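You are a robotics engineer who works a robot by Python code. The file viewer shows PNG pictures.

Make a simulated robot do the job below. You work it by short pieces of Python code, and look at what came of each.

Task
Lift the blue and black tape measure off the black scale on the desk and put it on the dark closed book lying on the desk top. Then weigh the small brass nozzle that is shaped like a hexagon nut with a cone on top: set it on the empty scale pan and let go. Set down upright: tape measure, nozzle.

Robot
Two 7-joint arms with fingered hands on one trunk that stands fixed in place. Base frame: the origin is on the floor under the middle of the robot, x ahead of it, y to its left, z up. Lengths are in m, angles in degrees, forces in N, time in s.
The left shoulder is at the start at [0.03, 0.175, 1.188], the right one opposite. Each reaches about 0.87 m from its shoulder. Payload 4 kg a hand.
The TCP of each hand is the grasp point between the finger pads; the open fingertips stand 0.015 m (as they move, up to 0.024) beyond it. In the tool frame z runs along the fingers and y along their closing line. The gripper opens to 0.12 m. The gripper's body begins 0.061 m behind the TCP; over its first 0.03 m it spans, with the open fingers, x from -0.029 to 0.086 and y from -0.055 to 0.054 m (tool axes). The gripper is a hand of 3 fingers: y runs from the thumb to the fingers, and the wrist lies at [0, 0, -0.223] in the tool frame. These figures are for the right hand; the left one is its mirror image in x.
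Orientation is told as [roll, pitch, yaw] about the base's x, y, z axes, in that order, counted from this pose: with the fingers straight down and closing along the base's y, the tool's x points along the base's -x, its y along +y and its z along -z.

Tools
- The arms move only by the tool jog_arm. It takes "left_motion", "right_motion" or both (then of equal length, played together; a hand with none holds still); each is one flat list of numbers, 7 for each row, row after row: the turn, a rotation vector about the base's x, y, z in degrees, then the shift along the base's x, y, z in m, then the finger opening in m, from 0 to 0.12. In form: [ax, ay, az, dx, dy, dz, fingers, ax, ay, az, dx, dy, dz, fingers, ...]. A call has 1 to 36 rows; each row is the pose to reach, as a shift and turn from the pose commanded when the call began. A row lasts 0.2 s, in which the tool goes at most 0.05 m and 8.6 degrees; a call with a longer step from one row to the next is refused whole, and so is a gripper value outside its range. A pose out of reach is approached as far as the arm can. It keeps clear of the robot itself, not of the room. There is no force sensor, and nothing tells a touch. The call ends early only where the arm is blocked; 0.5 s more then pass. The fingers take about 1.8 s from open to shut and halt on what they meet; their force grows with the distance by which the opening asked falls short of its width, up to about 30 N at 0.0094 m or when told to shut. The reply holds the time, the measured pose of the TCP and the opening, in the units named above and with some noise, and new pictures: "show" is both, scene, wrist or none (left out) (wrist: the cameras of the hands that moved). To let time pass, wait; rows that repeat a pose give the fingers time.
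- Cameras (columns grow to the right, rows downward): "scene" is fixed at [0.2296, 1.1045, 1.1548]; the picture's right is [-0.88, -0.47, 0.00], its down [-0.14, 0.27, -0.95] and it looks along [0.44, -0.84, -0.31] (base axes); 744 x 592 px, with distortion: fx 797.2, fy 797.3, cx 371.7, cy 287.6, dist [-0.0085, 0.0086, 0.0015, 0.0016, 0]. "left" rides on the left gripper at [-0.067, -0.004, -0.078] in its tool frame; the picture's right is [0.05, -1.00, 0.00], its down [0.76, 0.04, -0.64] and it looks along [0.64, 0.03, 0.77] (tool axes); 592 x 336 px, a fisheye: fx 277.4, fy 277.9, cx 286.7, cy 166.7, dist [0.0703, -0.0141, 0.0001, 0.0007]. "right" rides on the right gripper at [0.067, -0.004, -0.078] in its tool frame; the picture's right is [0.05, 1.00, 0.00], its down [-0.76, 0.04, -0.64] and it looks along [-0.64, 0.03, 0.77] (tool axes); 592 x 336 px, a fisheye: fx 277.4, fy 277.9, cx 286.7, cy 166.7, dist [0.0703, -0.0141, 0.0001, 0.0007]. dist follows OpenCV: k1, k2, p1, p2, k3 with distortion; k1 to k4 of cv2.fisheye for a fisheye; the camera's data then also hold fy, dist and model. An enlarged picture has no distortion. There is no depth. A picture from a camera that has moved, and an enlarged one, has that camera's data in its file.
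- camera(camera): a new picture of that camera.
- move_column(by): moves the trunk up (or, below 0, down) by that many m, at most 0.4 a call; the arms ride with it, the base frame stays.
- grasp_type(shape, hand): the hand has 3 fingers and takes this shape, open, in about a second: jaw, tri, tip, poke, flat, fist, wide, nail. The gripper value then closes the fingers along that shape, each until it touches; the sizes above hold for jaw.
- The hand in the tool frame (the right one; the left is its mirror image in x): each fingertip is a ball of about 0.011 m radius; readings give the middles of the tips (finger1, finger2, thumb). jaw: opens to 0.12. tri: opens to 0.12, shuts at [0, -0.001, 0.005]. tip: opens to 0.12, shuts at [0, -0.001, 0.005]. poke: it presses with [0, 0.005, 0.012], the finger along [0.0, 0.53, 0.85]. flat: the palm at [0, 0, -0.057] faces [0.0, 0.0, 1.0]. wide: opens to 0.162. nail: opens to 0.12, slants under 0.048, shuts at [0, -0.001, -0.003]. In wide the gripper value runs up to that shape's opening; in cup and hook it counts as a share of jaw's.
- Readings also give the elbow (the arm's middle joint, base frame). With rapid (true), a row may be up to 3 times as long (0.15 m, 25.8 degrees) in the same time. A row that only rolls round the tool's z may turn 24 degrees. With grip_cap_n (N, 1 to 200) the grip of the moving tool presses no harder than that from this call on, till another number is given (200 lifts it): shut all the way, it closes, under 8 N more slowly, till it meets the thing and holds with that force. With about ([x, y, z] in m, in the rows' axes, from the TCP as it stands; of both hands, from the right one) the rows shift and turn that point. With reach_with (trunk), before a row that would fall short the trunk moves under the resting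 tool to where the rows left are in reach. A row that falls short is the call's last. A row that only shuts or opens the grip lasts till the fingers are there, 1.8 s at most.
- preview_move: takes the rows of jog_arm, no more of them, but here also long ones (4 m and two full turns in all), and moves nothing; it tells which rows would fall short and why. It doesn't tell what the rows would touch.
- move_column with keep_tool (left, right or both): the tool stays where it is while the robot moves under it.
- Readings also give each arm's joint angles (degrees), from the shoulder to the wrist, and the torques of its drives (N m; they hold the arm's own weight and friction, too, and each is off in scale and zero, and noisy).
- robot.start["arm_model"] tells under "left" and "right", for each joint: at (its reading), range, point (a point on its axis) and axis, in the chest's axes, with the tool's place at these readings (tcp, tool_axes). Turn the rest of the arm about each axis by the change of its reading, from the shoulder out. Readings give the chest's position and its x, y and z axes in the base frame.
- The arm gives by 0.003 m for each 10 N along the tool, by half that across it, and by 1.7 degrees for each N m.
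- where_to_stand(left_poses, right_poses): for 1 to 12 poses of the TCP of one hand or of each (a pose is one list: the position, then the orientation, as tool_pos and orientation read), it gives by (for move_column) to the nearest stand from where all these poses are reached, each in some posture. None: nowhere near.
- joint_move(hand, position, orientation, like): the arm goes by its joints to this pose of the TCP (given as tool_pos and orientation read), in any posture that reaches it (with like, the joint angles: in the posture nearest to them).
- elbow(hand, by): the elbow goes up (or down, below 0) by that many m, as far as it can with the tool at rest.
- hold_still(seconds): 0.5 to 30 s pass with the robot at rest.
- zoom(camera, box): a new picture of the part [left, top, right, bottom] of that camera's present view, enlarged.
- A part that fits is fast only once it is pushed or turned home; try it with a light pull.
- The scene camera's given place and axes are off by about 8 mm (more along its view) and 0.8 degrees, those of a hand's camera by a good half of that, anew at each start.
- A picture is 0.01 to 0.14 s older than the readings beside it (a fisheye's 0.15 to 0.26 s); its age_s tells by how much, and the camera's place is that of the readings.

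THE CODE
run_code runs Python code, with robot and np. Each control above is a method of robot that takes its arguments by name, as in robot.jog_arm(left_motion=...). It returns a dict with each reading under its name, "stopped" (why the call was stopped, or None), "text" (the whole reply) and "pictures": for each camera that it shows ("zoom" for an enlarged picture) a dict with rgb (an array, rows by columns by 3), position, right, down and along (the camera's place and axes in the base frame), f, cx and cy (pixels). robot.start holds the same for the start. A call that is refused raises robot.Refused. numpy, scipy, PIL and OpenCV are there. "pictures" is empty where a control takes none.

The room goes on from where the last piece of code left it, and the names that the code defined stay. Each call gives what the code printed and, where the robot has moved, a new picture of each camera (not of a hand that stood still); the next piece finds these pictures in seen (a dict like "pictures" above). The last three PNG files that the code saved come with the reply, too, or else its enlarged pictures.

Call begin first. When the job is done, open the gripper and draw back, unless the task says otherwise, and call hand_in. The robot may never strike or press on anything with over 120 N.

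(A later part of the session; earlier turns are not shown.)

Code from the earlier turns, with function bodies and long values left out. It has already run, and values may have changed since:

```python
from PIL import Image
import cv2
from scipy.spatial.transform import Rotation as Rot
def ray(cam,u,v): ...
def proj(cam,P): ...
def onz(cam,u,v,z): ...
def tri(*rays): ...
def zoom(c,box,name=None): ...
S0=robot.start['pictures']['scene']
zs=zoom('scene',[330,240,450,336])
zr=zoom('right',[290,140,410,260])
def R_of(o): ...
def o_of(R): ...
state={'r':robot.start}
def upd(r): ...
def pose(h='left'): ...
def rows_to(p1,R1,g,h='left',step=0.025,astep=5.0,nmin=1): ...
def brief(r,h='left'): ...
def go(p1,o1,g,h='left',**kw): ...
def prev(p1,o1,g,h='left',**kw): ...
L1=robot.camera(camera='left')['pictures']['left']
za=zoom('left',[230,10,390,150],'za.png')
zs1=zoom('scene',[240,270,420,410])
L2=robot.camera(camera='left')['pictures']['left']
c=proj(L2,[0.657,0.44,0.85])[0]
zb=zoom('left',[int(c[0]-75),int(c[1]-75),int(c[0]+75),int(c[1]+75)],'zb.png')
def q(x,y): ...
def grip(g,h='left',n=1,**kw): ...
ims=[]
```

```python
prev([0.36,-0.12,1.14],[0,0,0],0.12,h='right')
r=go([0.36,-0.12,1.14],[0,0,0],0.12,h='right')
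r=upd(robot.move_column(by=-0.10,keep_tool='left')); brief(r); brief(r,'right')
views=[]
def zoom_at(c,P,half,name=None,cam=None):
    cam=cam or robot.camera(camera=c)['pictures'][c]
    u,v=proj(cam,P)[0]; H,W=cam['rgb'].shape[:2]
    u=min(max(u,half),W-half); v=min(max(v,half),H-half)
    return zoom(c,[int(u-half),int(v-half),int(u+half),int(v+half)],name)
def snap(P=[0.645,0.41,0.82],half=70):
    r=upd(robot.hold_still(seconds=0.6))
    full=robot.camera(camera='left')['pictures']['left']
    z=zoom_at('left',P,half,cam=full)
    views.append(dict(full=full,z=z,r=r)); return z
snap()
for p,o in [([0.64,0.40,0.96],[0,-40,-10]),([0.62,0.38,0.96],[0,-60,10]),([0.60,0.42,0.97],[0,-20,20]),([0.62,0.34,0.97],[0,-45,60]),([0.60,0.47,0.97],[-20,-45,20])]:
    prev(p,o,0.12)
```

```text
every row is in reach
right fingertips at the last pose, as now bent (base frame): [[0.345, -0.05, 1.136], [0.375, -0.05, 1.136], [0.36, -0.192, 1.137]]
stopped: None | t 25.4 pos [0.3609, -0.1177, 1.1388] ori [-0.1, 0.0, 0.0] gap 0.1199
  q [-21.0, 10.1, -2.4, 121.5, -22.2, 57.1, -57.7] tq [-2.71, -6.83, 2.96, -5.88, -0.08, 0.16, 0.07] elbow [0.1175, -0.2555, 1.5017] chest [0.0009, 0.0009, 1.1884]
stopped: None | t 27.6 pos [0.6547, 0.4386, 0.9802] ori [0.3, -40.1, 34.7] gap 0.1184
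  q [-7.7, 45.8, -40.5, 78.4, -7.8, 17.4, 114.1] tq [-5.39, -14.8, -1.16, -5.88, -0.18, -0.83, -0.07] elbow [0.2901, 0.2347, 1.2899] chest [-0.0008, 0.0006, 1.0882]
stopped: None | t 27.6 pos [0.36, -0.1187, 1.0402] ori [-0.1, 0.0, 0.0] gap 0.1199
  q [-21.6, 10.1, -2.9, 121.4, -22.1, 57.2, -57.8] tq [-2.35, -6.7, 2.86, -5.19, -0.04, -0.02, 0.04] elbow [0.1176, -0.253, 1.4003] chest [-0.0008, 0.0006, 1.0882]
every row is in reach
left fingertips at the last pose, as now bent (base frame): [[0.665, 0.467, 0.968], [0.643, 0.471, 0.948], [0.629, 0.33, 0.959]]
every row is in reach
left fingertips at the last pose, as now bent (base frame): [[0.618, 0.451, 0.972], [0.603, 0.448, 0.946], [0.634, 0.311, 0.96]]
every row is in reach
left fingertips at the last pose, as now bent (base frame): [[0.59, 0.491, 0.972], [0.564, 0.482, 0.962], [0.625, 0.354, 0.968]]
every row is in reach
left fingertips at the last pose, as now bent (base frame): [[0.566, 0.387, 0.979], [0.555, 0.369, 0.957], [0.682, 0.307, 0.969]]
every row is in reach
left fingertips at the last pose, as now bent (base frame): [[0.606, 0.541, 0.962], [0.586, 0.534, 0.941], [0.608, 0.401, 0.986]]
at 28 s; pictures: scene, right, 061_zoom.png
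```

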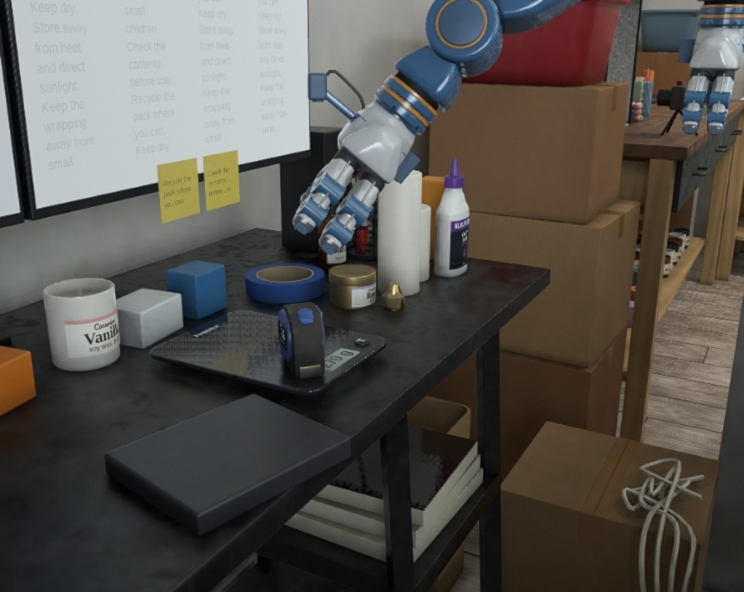

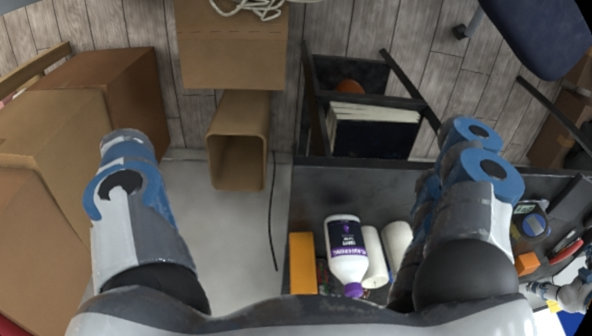

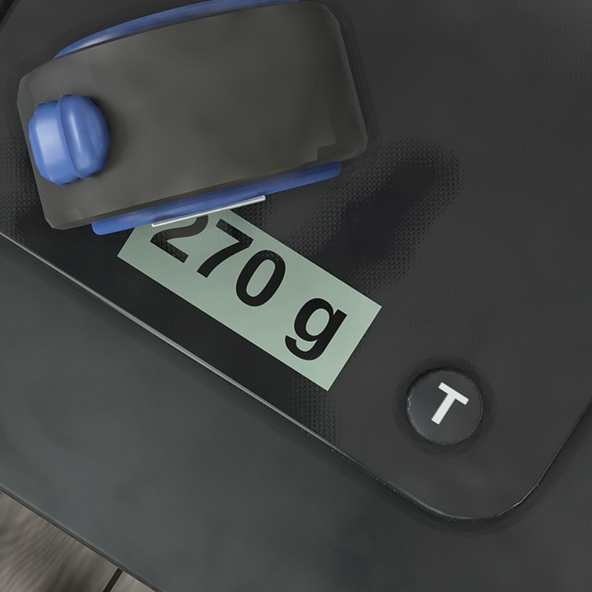

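```python
for p,o in [([0.64,0.40,0.96],[0,-40,-10]),([0.60,0.38,0.96],[0,-60,10]),([0.62,0.42,0.97],[0,-20,20]),([0.62,0.34,0.97],[0,-45,60]),([0.60,0.47,0.97],[-20,-45,20])]:
    go(p,o,0.12); snap()
Image.fromarray(np.vstack([np.hstack([v['z']['rgb'] for v in views[i:i+3]]) for i in (0,3)])).save('cal.png')
```

```text
stopped: None | t 30.4 pos [0.6411, 0.3983, 0.9615] ori [0.1, -40.2, -10.2] gap 0.1184
  q [37.7, 38.7, 19.7, 81.4, -10.7, 21.4, 54.6] tq [-4.69, -16.79, 4.28, -4.95, 0.2, -0.65, -0.07] elbow [0.2232, 0.3833, 1.268] chest [-0.0008, 0.0005, 1.0882]
stopped: None | t 32.7 pos [0.5997, 0.3813, 0.9598] ori [-0.6, -60.3, 10.3] gap 0.1184
  q [32.6, 31.4, 10.7, 112.1, -2.3, -28.2, 63.9] tq [-3.86, -14.99, 3.62, -4.16, -0.39, -1.05, -0.04] elbow [0.2049, 0.3633, 1.3] chest [-0.0008, 0.0007, 1.0878]
stopped: None | t 35.6 pos [0.6197, 0.4187, 0.9689] ori [0.1, -19.8, 20.1] gap 0.1184
  q [-5.3, 47.9, -45.3, 68.6, 20.9, 45.3, 75.2] tq [-6.21, -15.85, -1.22, -5.67, -0.06, -0.48, -0.08] elbow [0.2947, 0.2458, 1.2795] chest [-0.001, 0.0006, 1.0878]
stopped: None | t 38.5 pos [0.6207, 0.341, 0.971] ori [0.1, -45.4, 59.8] gap 0.1183
  q [-39.6, 74.3, -80.0, 87.2, 27.7, 27.1, 131.5] tq [-5.55, -14.4, -6.47, -3.26, -0.38, -0.66, -0.03] elbow [0.304, 0.0374, 1.2268] chest [-0.0008, 0.0005, 1.0878]
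stopped: None | t 42.0 pos [0.5986, 0.4693, 0.9703] ori [-19.6, -44.5, 20.1] gap 0.1183
  q [59.7, 37.6, 37.1, 87.0, -7.3, 15.9, 61.4] tq [-4.01, -16.28, 5.42, -3.96, 0.21, -0.72, -0.06] elbow [0.162, 0.4337, 1.2532] chest [-0.0008, 0.0005, 1.0878]
at 43 s; pictures: scene, left, cal.png
```

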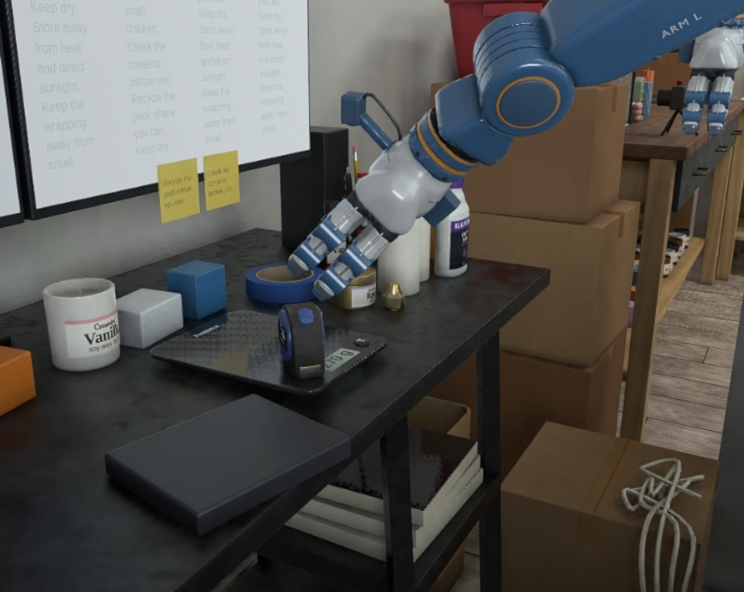

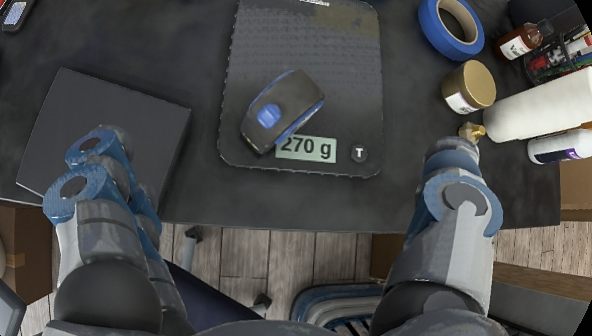

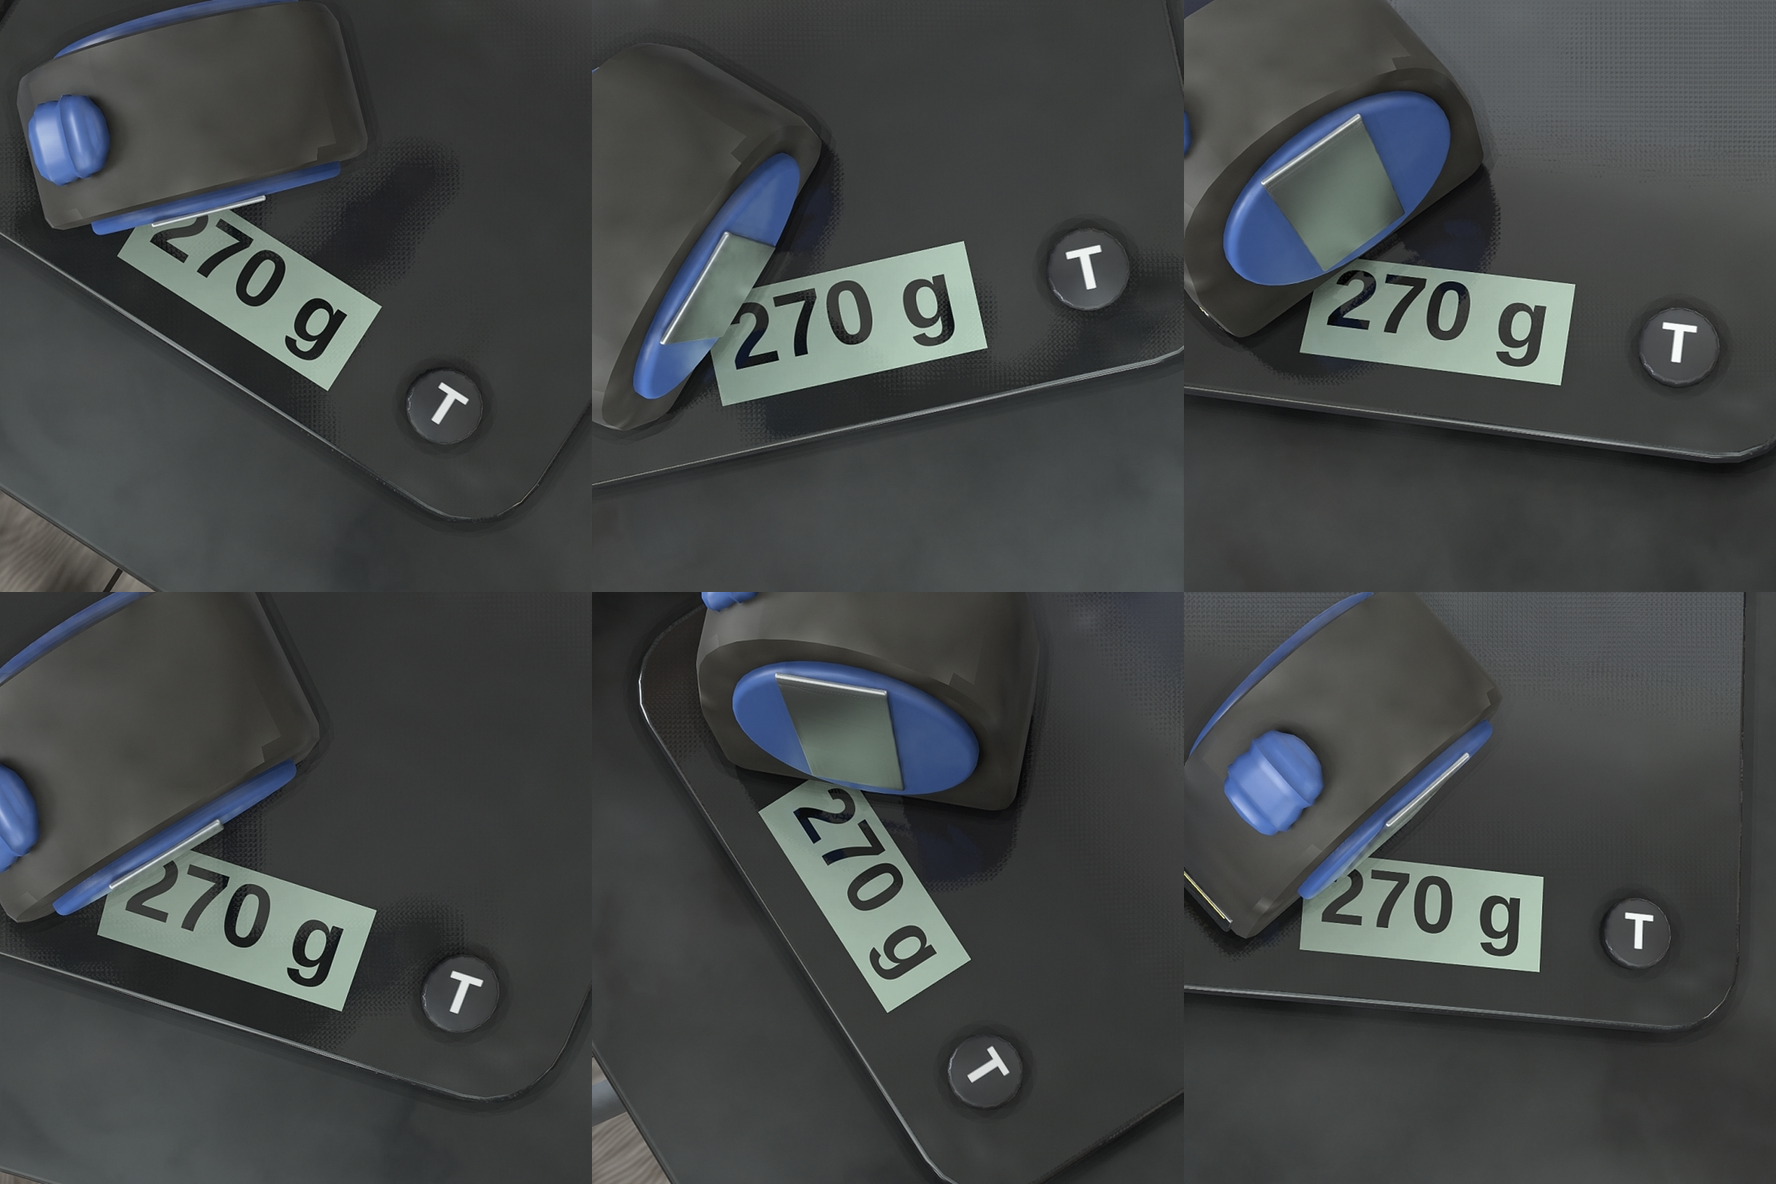

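```python
from scipy.optimize import least_squares
obs=[]
P=[dict(A=(381,306),B=(329,390),C=(117,256),c1=(153,225),c2=(265,198)),
dict(A=(372,241),B=(395,348),C=(131,406),c1=(71,343),c2=(136,233)),
dict(A=(391,284),B=(377,385),C=(116,352),c1=(79,184),c2=(176,116)),
dict(A=(376,318),B=(342,419),C=(97,342),c1=(110,295),c2=(221,229)),
dict(A=(379,367),B=(296,420),C=(167,218),c1=(184,84),c2=(294,101)),
dict(A=(359,285),B=(355,380),C=(116,357),c1=(203,233),c2=(284,162))]
for v,d in zip(views,P):
    for k,uv in d.items(): obs.append(('L',v['z'],k,uv))
for k,uv in dict(A=(382,397),B=(356,463),C=(195,397),c1=(224,321),c2=(296,289)).items(): obs.append(('L',za,k,uv))
print({a:b for a,b in views[0]['z'].items() if a!='rgb'})
print({a:b for a,b in views[0]['full'].items() if a!='rgb'})
for k in 'A','B','C','c1','c2':
    p,e=tri(*[ray(o[1],*o[3]) for o in obs if o[2]==k]); print(k,p,np.array(e))
def corr(cam,x):
    c=dict(cam); M=np.stack([cam['right'],cam['down'],cam['along']],1)
    M2=M@Rot.from_rotvec(x[3:6]).as_matrix()
    c['position']=cam['position']+M@x[:3]; c['right'],c['down'],c['along']=M2.T
    return c
def solve(obs):
    keys=sorted({o[2] for o in obs})
    X0=np.concatenate([np.zeros(12)]+[tri(*[ray(o[1],*o[3]) for o in obs if o[2]==k])[0] for k in keys])
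    cams=list({id(o[1]) for o in obs if o[0]=='L'}); n0=len(X0)
    X0=np.concatenate([X0,np.zeros(6*len(cams))])
    def res(X):
        out=[]
        for t,cam,k,uv in obs:
            x=X[:6]+X[n0+6*cams.index(id(cam)):][:6] if t=='L' else X[6:12]
            out+=list((proj(corr(cam,x),X[12+3*keys.index(k):][:3])[0]-uv)/1.0)
        out+=list(X[:3]/0.004)+list(X[3:6]/np.radians(0.5))+list(X[6:9]/0.008)+list(X[9:12]/np.radians(0.8))
        E=X[n0:].reshape(-1,6); out+=list((E[:,:3]/0.0004).ravel())+list((E[:,3:]/np.radians(0.08)).ravel())
        return np.array(out)
    s=least_squares(res,X0,x_scale=0.001)
    cov=np.linalg.inv(s.jac.T@s.jac); sd=np.sqrt(np.diag(cov))
    print('cost',2*s.cost,'n',len(s.fun)-len(s.x)); print('L',s.x[:3],np.degrees(s.x[3:6]),'sd',sd[:3],np.degrees(sd[3:6])); print('S',s.x[6:9],np.degrees(s.x[9:12]))
    pts={k:s.x[12+3*i:15+3*i] for i,k in enumerate(keys)}
    for i,k in enumerate(keys): print(k,pts[k],sd[12+3*i:15+3*i])
    return s.x[:6],s.x[6:12],pts,s
xL,xS,pts,s=solve(obs)
```

```text
{'position': array([0.6589, 0.4345, 1.082 ]), 'right': array([ 0.5379, -0.8421, -0.0398]), 'down': array([-0.8427, -0.5385,  0.0025]), 'along': array([-0.0235,  0.0322, -0.9992]), 'f': 1108.8, 'cx': 189.6, 'cy': 185.6, 'age_s': 0.207}
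{'position': array([0.6589, 0.4345, 1.082 ]), 'right': array([ 0.5379, -0.8421, -0.0398]), 'down': array([-0.8427, -0.5385,  0.0025]), 'along': array([-0.0235,  0.0322, -0.9992]), 'f': 277.4, 'cx': 286.7, 'cy': 166.7, 'fy': 277.9, 'dist': array([ 0.0703, -0.0141,  0.0001,  0.0007]), 'model': 'fisheye', 'age_s': 0.207}
A [0.6534 0.391  0.8168] [0.0018 0.0015 0.0014 0.0011 0.001  0.0008 0.0033]
B [0.6296 0.3908 0.8171] [0.0019 0.0018 0.0015 0.0012 0.0009 0.0009 0.003 ]
C [0.6294 0.4504 0.8175] [0.0018 0.0015 0.0013 0.0012 0.0009 0.0008 0.0028]
c1 [0.6445 0.445  0.8757] [0.002  0.0016 0.0013 0.0013 0.0009 0.0006 0.0032]
c2 [0.6601 0.4301 0.8758] [0.002  0.0018 0.0014 0.0012 0.0008 0.0006 0.0029]
cost 57.07342457500333 n 55
L [ 0.0021 -0.0044  0.0014] [-0.3788 -0.3923  0.4312] sd [0.0009 0.0009 0.0013] [0.188  0.1778 0.2176]
S [ 0. -0. -0.] [-0. -0. -0.]
A [0.6553 0.3914 0.8176] [0.0006 0.0006 0.0012]
B [0.6317 0.3914 0.8177] [0.0006 0.0006 0.0012]
C [0.632  0.4504 0.8185] [0.0007 0.0007 0.0012]
c1 [0.6473 0.4445 0.8764] [0.0006 0.0006 0.001 ]
c2 [0.6627 0.4297 0.8766] [0.0006 0.0006 0.001 ]
at 43 s; pictures: none, as the robot has not moved
```

```python
obs=[o for o in obs if o[1] is not za]
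for k,uv in dict(A=(420,328),B=(497,344),C=(381,423)).items(): obs.append(('S',zs1,k,uv))
xL,xS,pts,s=solve(obs)
CL=lambda c:corr(c,xL); CS=lambda c:corr(c,xS)
# take more pictures from the present pose
zc=zoom_at('left',[0.666,0.45,0.85],60,'zc.png')
for n,(u,v) in dict(fl=(116,207),fr=(143,350),br=(447,278),bl=(413,140)).items():
    print(n,onz(CL(zb),u,v,0.853))
for n,(u,v) in dict(fl=(228,452),fr=(350,435)).items():
    print('scene',n,onz(CS(zs1),u,v,0.818))
print(onz(CL(views[4]['z']),420,218,0.818), onz(CL(views[2]['z']),62,337,0.818), onz(CL(views[2]['z']),298,165,0.818))
```

```text
cost 23.80095564580556 n 51
L [ 0.0019 -0.0035  0.0002] [-0.1138 -0.3205  0.2497] sd [0.0009 0.0009 0.0013] [0.1994 0.1857 0.2156]
S [-0.0006 -0.0036  0.0049] [-0.1401 -0.6091  0.0401]
A [0.6554 0.3912 0.8179] [0.0006 0.0006 0.0012]
B [0.6318 0.3912 0.8178] [0.0006 0.0006 0.0011]
C [0.6319 0.4505 0.8183] [0.0007 0.0007 0.0011]
c1 [0.647  0.4446 0.8768] [0.0006 0.0006 0.001 ]
c2 [0.6625 0.4297 0.877 ] [0.0006 0.0006 0.001 ]
fl [0.6562 0.485  0.853 ]
fr [0.6329 0.4632 0.853 ]
br [0.6815 0.4157 0.853 ]
bl [0.7029 0.4379 0.853 ]
scene fl [0.6566 0.4827 0.818 ]
scene fr [0.6353 0.4599 0.818 ]
[0.6838 0.4174 0.818 ] [0.6332 0.4634 0.818 ] [0.6818 0.4169 0.818 ]
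at 43 s; pictures: zc.png
```

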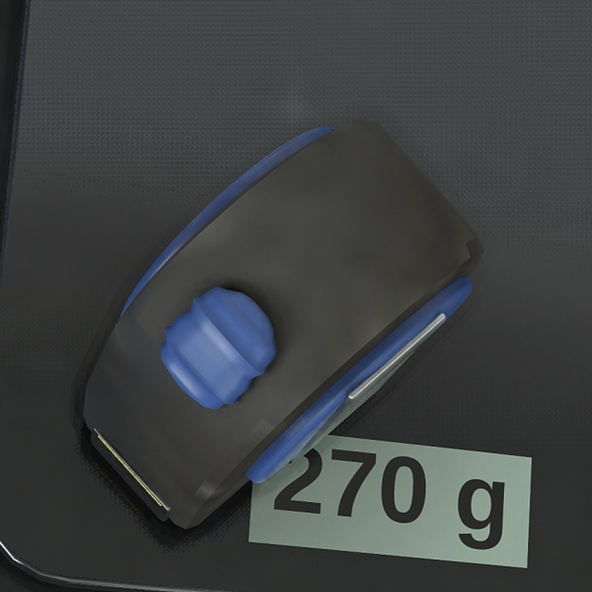

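```python
bk=np.array([[0.666,0.533,0.818],[0.5415,0.563,0.818],[0.58,0.7155,0.818],[0.703,0.685,0.818]])
def corner_views(cam_name='left',half=22):
    full=robot.camera(camera=cam_name)['pictures'][cam_name]
    return [zoom_at(cam_name,b,half,cam=full) for b in bk]
go([0.62,0.56,0.98],[0,-45,45],0.12); upd(robot.hold_still(seconds=0.6))
b1=corner_views()
go([0.56,0.62,0.97],[0,-55,25],0.12); upd(robot.hold_still(seconds=0.6))
b2=corner_views()
b3=corner_views('scene',40)
def tile(z,n=440): return cv2.resize(z['rgb'],(n,n),interpolation=cv2.INTER_AREA)
im=np.vstack([np.hstack([tile(z) for z in b]) for b in (b1,b2,b3)])
Image.fromarray(np.clip(im*1.8,0,255).astype(np.uint8)).save('book.png')
print([z['rgb'].shape for z in b1+b2+b3])
```

```text
stopped: None | t 44.8 pos [0.6208, 0.56, 0.9813] ori [-0.6, -45.3, 45.1] gap 0.1183
  q [2.5, 45.9, -42.9, 75.0, -1.5, 12.4, 110.2] tq [-6.02, -15.4, -1.86, -5.83, -0.12, -0.92, -0.01] elbow [0.2867, 0.2814, 1.274] chest [-0.0008, 0.0007, 1.0878]
stopped: None | t 46.8 pos [0.5601, 0.6211, 0.9706] ori [0.6, -55.1, 24.7] gap 0.1183
  q [51.7, 34.4, 12.7, 86.0, -25.0, -5.1, 85.6] tq [-3.56, -17.42, 3.41, -5.46, -0.15, -0.95, -0.03] elbow [0.1685, 0.418, 1.2694] chest [-0.0009, 0.0006, 1.0878]
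[(592, 592, 3), (592, 592, 3), (592, 592, 3), (592, 592, 3), (592, 592, 3), (592, 592, 3), (592, 592, 3), (592, 592, 3), (590, 744, 3), (590, 744, 3), (590, 744, 3), (590, 744, 3)]
at 47 s; pictures: scene, left, book.png
```

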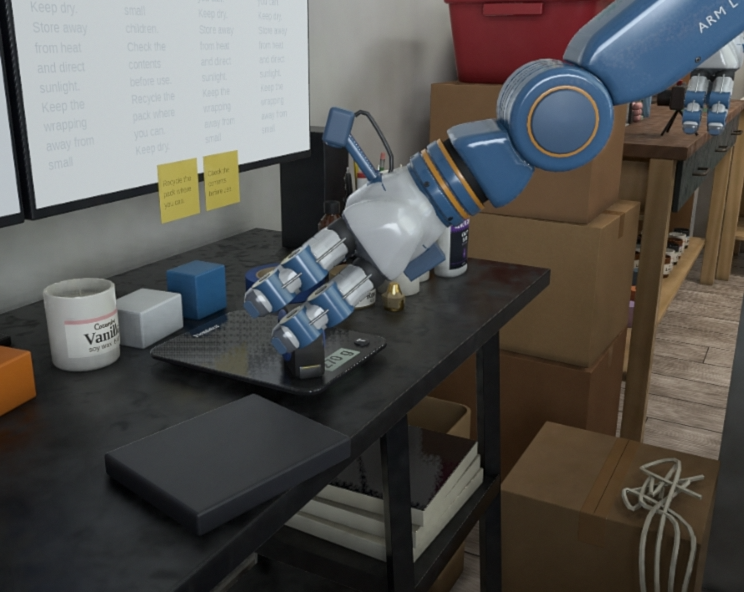

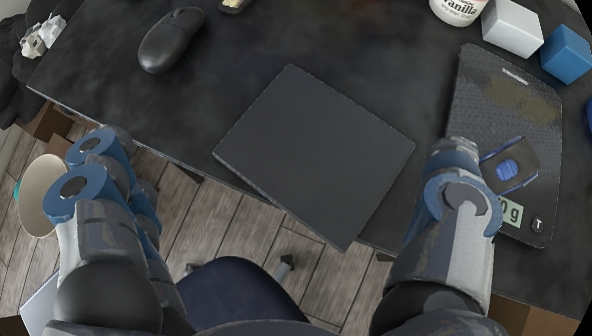

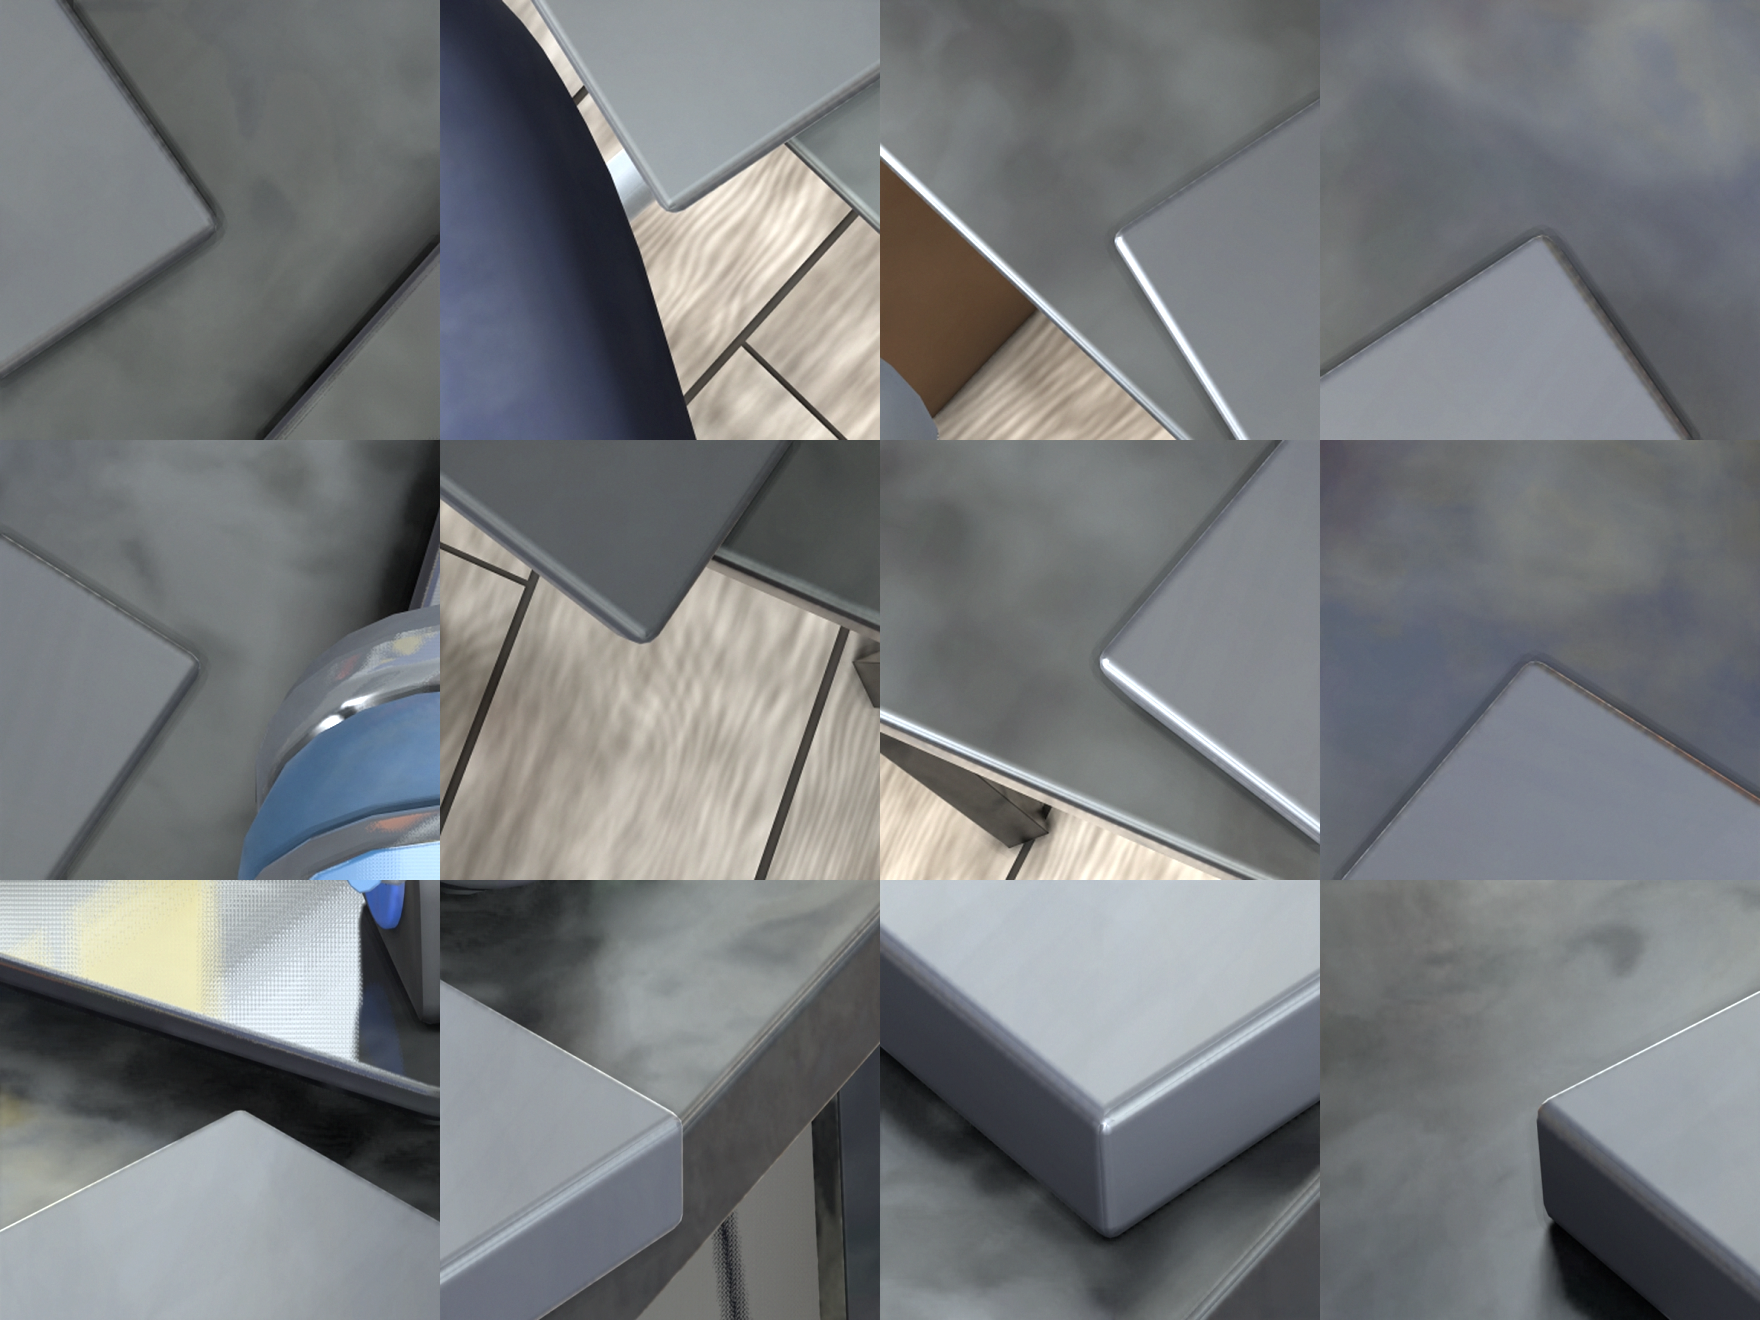

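```python
def sc(z,uv,n=440):
    H,W=z['rgb'].shape[:2]; return ((uv[0]+.5)*W/n-.5,(uv[1]+.5)*H/n-.5)
pk=[[(211,223),(232,199),(244,239),(220,238)],[(193,223),(201,187),(228,215),(214,224)],[(240,233),(228,236),(224,228),(231,222)]]
for t,b,pp in zip('LLS',(b1,b2,b3),pk):
    for i in range(4): obs.append((t,b[i],'bk%d'%i,sc(b[i],pp[i])))
def solve(obs):
    keys=sorted({o[2] for o in obs})
    X0=np.concatenate([np.zeros(12)]+[tri(*[ray(o[1],*o[3]) for o in obs if o[2]==k])[0] for k in keys])
    cid=lambda c:tuple(np.round(c['position']/0.01).astype(int))
    cams=list({cid(o[1]) for o in obs if o[0]=='L'}); n0=len(X0)
    X0=np.concatenate([X0,np.zeros(6*len(cams))])
    def res(X):
        out=[]
        for t,cam,k,uv in obs:
            x=X[:6]+X[n0+6*cams.index(cid(cam)):][:6] if t=='L' else X[6:12]
            out+=list((proj(corr(cam,x),X[12+3*keys.index(k):][:3])[0]-uv)/max(1.0,cam['f']/1000))
        out+=list(X[:3]/0.004)+list(X[3:6]/np.radians(0.5))+list(X[6:9]/0.008)+list(X[9:12]/np.radians(0.8))
        E=X[n0:].reshape(-1,6); out+=list((E[:,:3]/0.0004).ravel())+list((E[:,3:]/np.radians(0.08)).ravel())
        return np.array(out)
    s=least_squares(res,X0,x_scale=0.001)
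    cov=np.linalg.inv(s.jac.T@s.jac); sd=np.sqrt(np.diag(cov))
    print('cost',2*s.cost,'n',len(s.fun)-len(s.x)); print('L',s.x[:3],np.degrees(s.x[3:6]),'sd',sd[:3],np.degrees(sd[3:6])); print('S',s.x[6:9],np.degrees(s.x[9:12]))
    pts={k:s.x[12+3*i:15+3*i] for i,k in enumerate(keys)}
    for i,k in enumerate(keys): print(k,pts[k],sd[12+3*i:15+3*i])
    return s.x[:6],s.x[6:12],pts,s
xL,xS,pts,s=solve(obs)
bc=np.mean([pts['bk%d'%i] for i in range(4)],0); print('book centre',bc)
o,d=ray(CS(b3[2]),*sc(b3[2],(230,357))); t=(pts['bk2'][1]+0.002-o[1])/d[1]; print('desk',o+t*d)
c4=np.array([onz(CL(zb),u,v,0.853) for u,v in [(116,207),(143,350),(447,278),(413,140)]]); print(c4,c4.mean(0))
for p in ([0.666,0.448,0.85,0,-48,45.5],[bc[0],bc[1],0.85,0,-48,45.5],[bc[0],bc[1],0.90,0,-48,45.5]):
    print(p,robot.where_to_stand(left_poses=[p])['text'])
```

```text
cost 35.486530124939456 n 63
L [ 0.0022 -0.0035 -0.0009] [-0.0969 -0.3745  0.2882] sd [0.0009 0.0009 0.0012] [0.204  0.1792 0.1869]
S [-0.0018  0.0039  0.0134] [ 0.3143 -0.5672 -0.1592]
A [0.6556 0.3911 0.8179] [0.0006 0.0006 0.0011]
B [0.6319 0.391  0.8179] [0.0006 0.0006 0.0011]
C [0.632  0.4506 0.8186] [0.0006 0.0006 0.0011]
bk0 [0.6675 0.536  0.8192] [0.0008 0.0008 0.0017]
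bk1 [0.5468 0.5671 0.8189] [0.0008 0.0008 0.0016]
bk2 [0.5844 0.7162 0.8192] [0.0009 0.0011 0.0019]
bk3 [0.7047 0.686  0.8198] [0.0011 0.001  0.002 ]
c1 [0.6472 0.4445 0.8772] [0.0006 0.0006 0.0009]
c2 [0.6627 0.4296 0.8774] [0.0006 0.0006 0.001 ]
book centre [0.6259 0.6263 0.8193]
desk [0.5829 0.7182 0.8012]
[[0.6564 0.4852 0.853 ]
 [0.633  0.4633 0.853 ]
 [0.6818 0.4155 0.853 ]
 [0.7032 0.4378 0.853 ]] [0.6686 0.4504 0.853 ]
[0.666, 0.448, 0.85, 0, -48, 45.5] by: -0.1
[np.float64(0.6258526641551534), np.float64(0.6263189688824341), 0.85, 0, -48, 45.5] by: -0.1
[np.float64(0.6258526641551534), np.float64(0.6263189688824341), 0.9, 0, -48, 45.5] by: 0.0
at 47 s; pictures: scene
```

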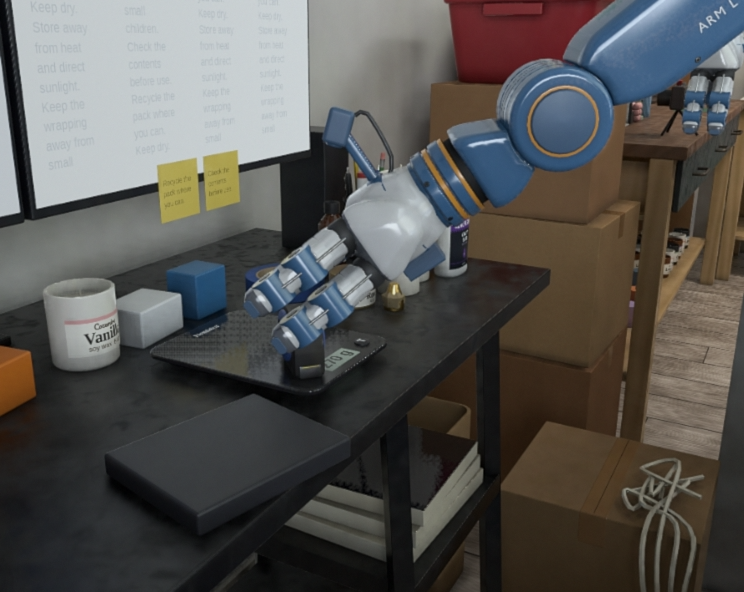

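```python
Rg=R_of([0,-48,45.5]); ctr=np.array([0.6686,0.4504,0.847]); Pg=ctr-0.0045*Rg[:,2]; print(Pg)
go(Pg+[0,0,0.12],Rg,0.105)
r=upd(robot.move_column(by=-0.08,keep_tool='both')); brief(r); brief(r,'right')
prev(Pg,Rg,0.105); prev([bc[0]-0.003,bc[1]-0.003,0.85],Rg,0.105)
go(Pg+[0,0,0.065],Rg,0.105,step=0.015); upd(robot.hold_still(seconds=0.6)); brief(state['r'])
zd=zoom_at('left',ctr,100,'zd.png')
```

```text
[0.6663 0.448  0.85  ]
stopped: None | t 49.7 pos [0.665, 0.4467, 0.971] ori [-0.1, -48.0, 45.4] gap 0.1044
  q [-18.5, 60.2, -62.5, 78.2, 19.1, 11.9, 111.6] tq [-5.67, -15.77, -3.8, -4.75, -0.19, -0.97, -0.11] elbow [0.3221, 0.168, 1.2519] chest [-0.0009, 0.0007, 1.0887]
stopped: None | t 51.6 pos [0.6655, 0.4466, 0.9711] ori [-0.1, -48.0, 45.3] gap 0.1044
  q [-22.3, 54.6, -66.7, 74.7, 16.5, 21.1, 111.1] tq [-5.72, -13.95, -3.67, -5.23, -0.18, -0.94, -0.05] elbow [0.303, 0.1697, 1.2072] chest [0.0008, 0.0011, 1.0107]
stopped: None | t 51.6 pos [0.3588, -0.1189, 1.0403] ori [-0.1, 0.0, 0.0] gap 0.1199
  q [-24.3, 5.5, -1.5, 112.0, -19.3, 71.6, -59.6] tq [-2.15, -5.89, 3.0, -5.98, -0.01, 0.0, 0.05] elbow [0.0951, -0.2635, 1.3287] chest [0.0008, 0.0011, 1.0107]
every row is in reach
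left fingertips at the last pose, as now bent (base frame): [[0.631, 0.502, 0.857], [0.617, 0.488, 0.835], [0.714, 0.405, 0.847]]
every row is in reach
left fingertips at the last pose, as now bent (base frame): [[0.588, 0.678, 0.857], [0.574, 0.663, 0.835], [0.67, 0.58, 0.847]]
stopped: None | t 53.0 pos [0.6682, 0.4488, 0.9128] ori [0.0, -48.0, 45.6] gap 0.1044
  q [-19.2, 59.2, -64.0, 76.6, 18.6, 14.9, 112.0] tq [-6.29, -15.56, -4.09, -5.02, -0.18, -0.82, -0.08] elbow [0.3158, 0.1656, 1.1821] chest [0.0008, 0.001, 1.0106]
stopped: None | t 53.6 pos [0.6683, 0.4488, 0.9131] ori [0.0, -48.0, 45.6] gap 0.1044
  q [-19.2, 59.2, -64.0, 76.6, 18.6, 14.9, 112.0] tq [-5.94, -15.36, -4.03, -5.22, -0.15, -0.87, -0.06] elbow [0.3158, 0.1656, 1.1821] chest [0.0008, 0.0011, 1.0106]
at 54 s; pictures: scene, left, zd.png
```

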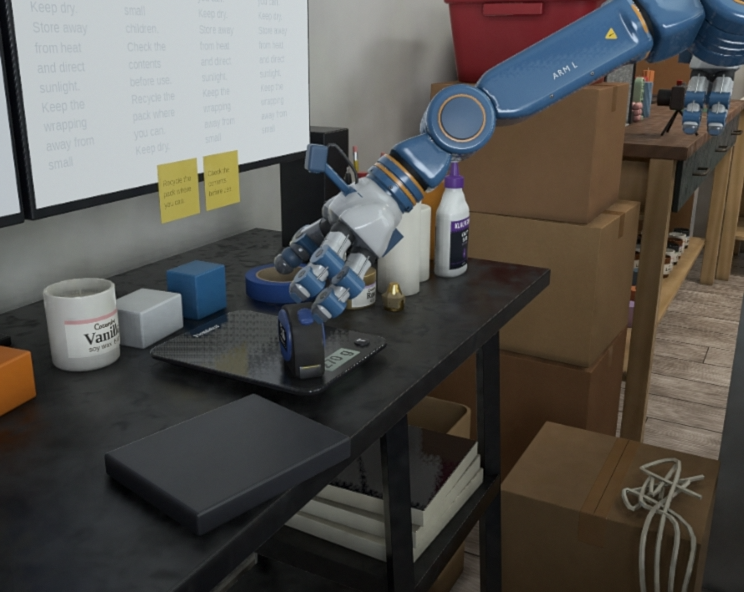

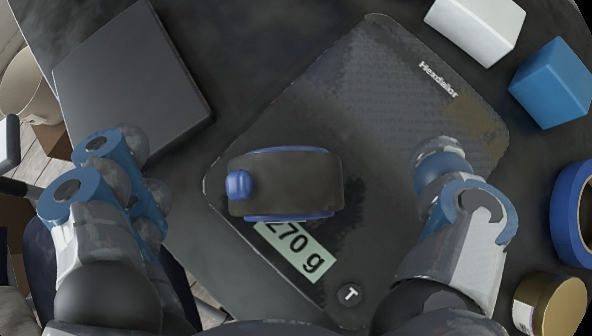

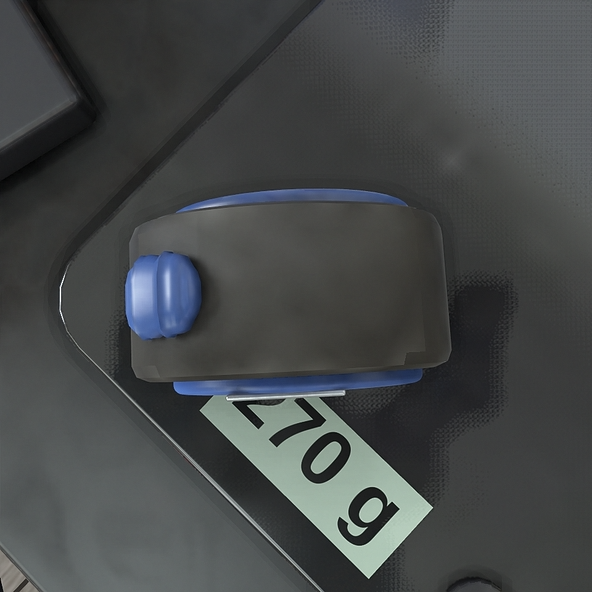

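```python
c4=np.array([onz(CL(zd),u,v,0.853) for u,v in [(130,226),(135,380),(451,366),(439,212)]]); print(c4,c4.mean(0))
print('clip',onz(CL(zd),227,399,0.8773),onz(CL(zd),344,393,0.8773), 'A',onz(CL(zd),433,507,0.818),'B',onz(CL(zd),369,578,0.818))
def fine(p1,R1,g,h='left',tol=0.0008,it=3,**kw):
    for i in range(it):
        p0,R0_=pose(h); e=np.linalg.norm(p0-p1); a=Rot.from_matrix(R1@R0_.T).magnitude()*57.3
        if e<tol and a<0.5: break
        go(p1,R1,g,h,nmin=2,**kw)
ctr[:2]=c4.mean(0)[:2]; Pg=ctr-0.0045*Rg[:,2]; print(Pg)
go(Pg+[0,0,0.02],Rg,0.105,step=0.012)
go(Pg,Rg,0.105,step=0.006)
fine(Pg,Rg,0.105)
ze=zoom('scene',[230,270,400,405],'ze.png')
```

```text
[[0.6569 0.488  0.853 ]
 [0.6339 0.4634 0.853 ]
 [0.6825 0.4164 0.853 ]
 [0.7054 0.4404 0.853 ]] [0.6697 0.452  0.853 ]
clip [0.6481 0.445  0.8773] [0.6635 0.4303 0.8773] A [0.6566 0.3917 0.818 ] B [0.6329 0.3918 0.818 ]
[0.6673 0.4497 0.85  ]
stopped: None | t 55.0 pos [0.6676, 0.4487, 0.8706] ori [0.0, -48.0, 45.6] gap 0.1044
  q [-17.0, 62.4, -61.7, 77.8, 20.0, 10.2, 112.2] tq [-6.15, -16.13, -4.17, -4.87, -0.13, -0.83, -0.07] elbow [0.3293, 0.1679, 1.1622] chest [0.0008, 0.0011, 1.0106]
stopped: None | t 56.3 pos [0.6656, 0.451, 0.8517] ori [0.0, -48.0, 45.2] gap 0.1044
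  q [-15.5, 63.6, -60.0, 78.2, 20.4, 7.7, 111.7] tq [-6.11, -16.42, -4.12, -4.71, -0.13, -0.84, -0.06] elbow [0.3309, 0.1702, 1.1519] chest [0.0007, 0.001, 1.0106]
stopped: None | t 57.2 pos [0.6673, 0.4498, 0.8479] ori [-0.1, -48.0, 45.8] gap 0.1044
  q [-15.7, 64.6, -60.7, 77.6, 21.0, 8.2, 112.6] tq [-6.19, -16.32, -4.27, -4.49, -0.13, -0.91, -0.05] elbow [0.3358, 0.1692, 1.1448] chest [0.0008, 0.0012, 1.0106]
stopped: None | t 58.0 pos [0.6675, 0.4491, 0.8512] ori [-0.2, -48.0, 45.9] gap 0.1044
  q [-16.0, 64.3, -60.8, 77.7, 20.9, 8.5, 112.5] tq [-6.32, -16.27, -4.41, -4.31, -0.16, -0.94, -0.09] elbow [0.3358, 0.1694, 1.1478] chest [0.0008, 0.0011, 1.0106]
stopped: None | t 58.4 pos [0.667, 0.449, 0.8495] ori [0.0, -48.0, 45.1] gap 0.1044
  q [-15.5, 63.9, -60.1, 77.9, 20.6, 7.9, 111.8] tq [-6.19, -16.39, -3.78, -4.48, -0.16, -0.95, -0.1] elbow [0.3333, 0.1718, 1.1516] chest [0.0008, 0.0012, 1.0106]
at 58 s; pictures: scene, left, ze.png
```

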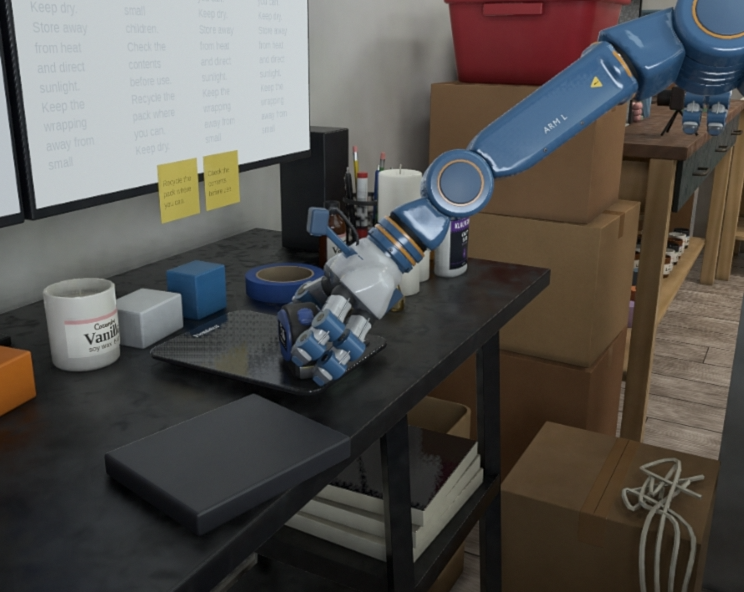

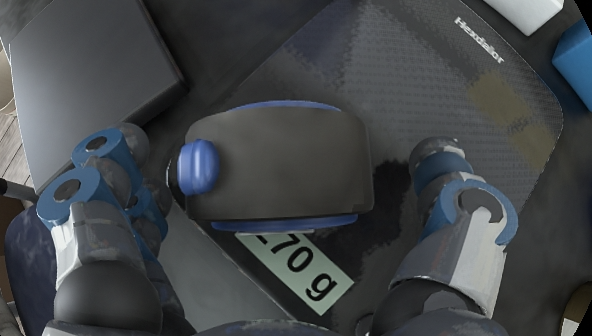

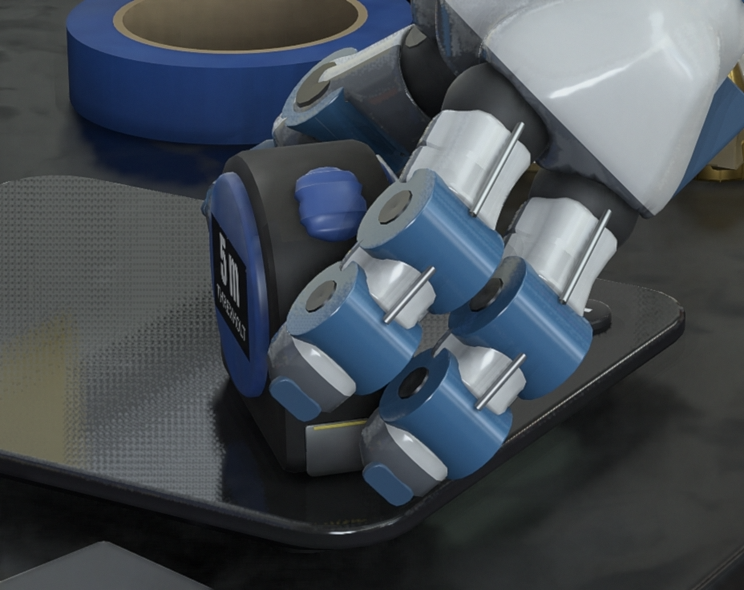

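```python
grip(0.080)
upd(robot.hold_still(seconds=0.5)); brief(state['r'])
ze=zoom('scene',[250,285,380,390],'ze.png')
Lf=robot.camera(camera='left')['pictures']['left']
p,R=pose(); tips=np.array(state['r']['left_fingertips'])@R.T+p
u=np.array([np.cos(np.radians(45.5)),np.sin(np.radians(45.5)),0]); w=np.array([-u[1],u[0],0])
print((tips-ctr)@np.stack([u,w,[0,0,1]],1), tips[:,2])
im=cv2.resize(Lf['rgb'],None,fx=2.5,fy=2.5,interpolation=cv2.INTER_CUBIC)
for a in proj(CL(Lf),tips): cv2.circle(im,(int(a[0]*2.5),int(a[1]*2.5)),5,(255,0,0),-1)
Image.fromarray(im).save('lf.png')
```

```text
gap 0.0815 tips [[-0.0148, 0.0493, 0.0049], [0.0145, 0.0503, 0.0051], [0.0005, -0.052, 0.004]] stopped None
stopped: None | t 60.4 pos [0.6673, 0.4489, 0.8491] ori [0.0, -48.0, 45.1] gap 0.0821
  q [-15.4, 64.0, -60.0, 77.8, 20.6, 7.9, 111.8] tq [-6.0, -16.09, -4.17, -4.81, -0.11, -0.87, -0.05] elbow [0.3342, 0.1725, 1.1515] chest [0.0008, 0.0011, 1.0106]
[[ 0.01    0.0487  0.0098]
 [-0.0095  0.0498 -0.0121]
 [-0.0016 -0.0525 -0.0009]] [0.8568 0.8349 0.8461]
at 60 s; pictures: scene, left, ze.png, lf.png
```

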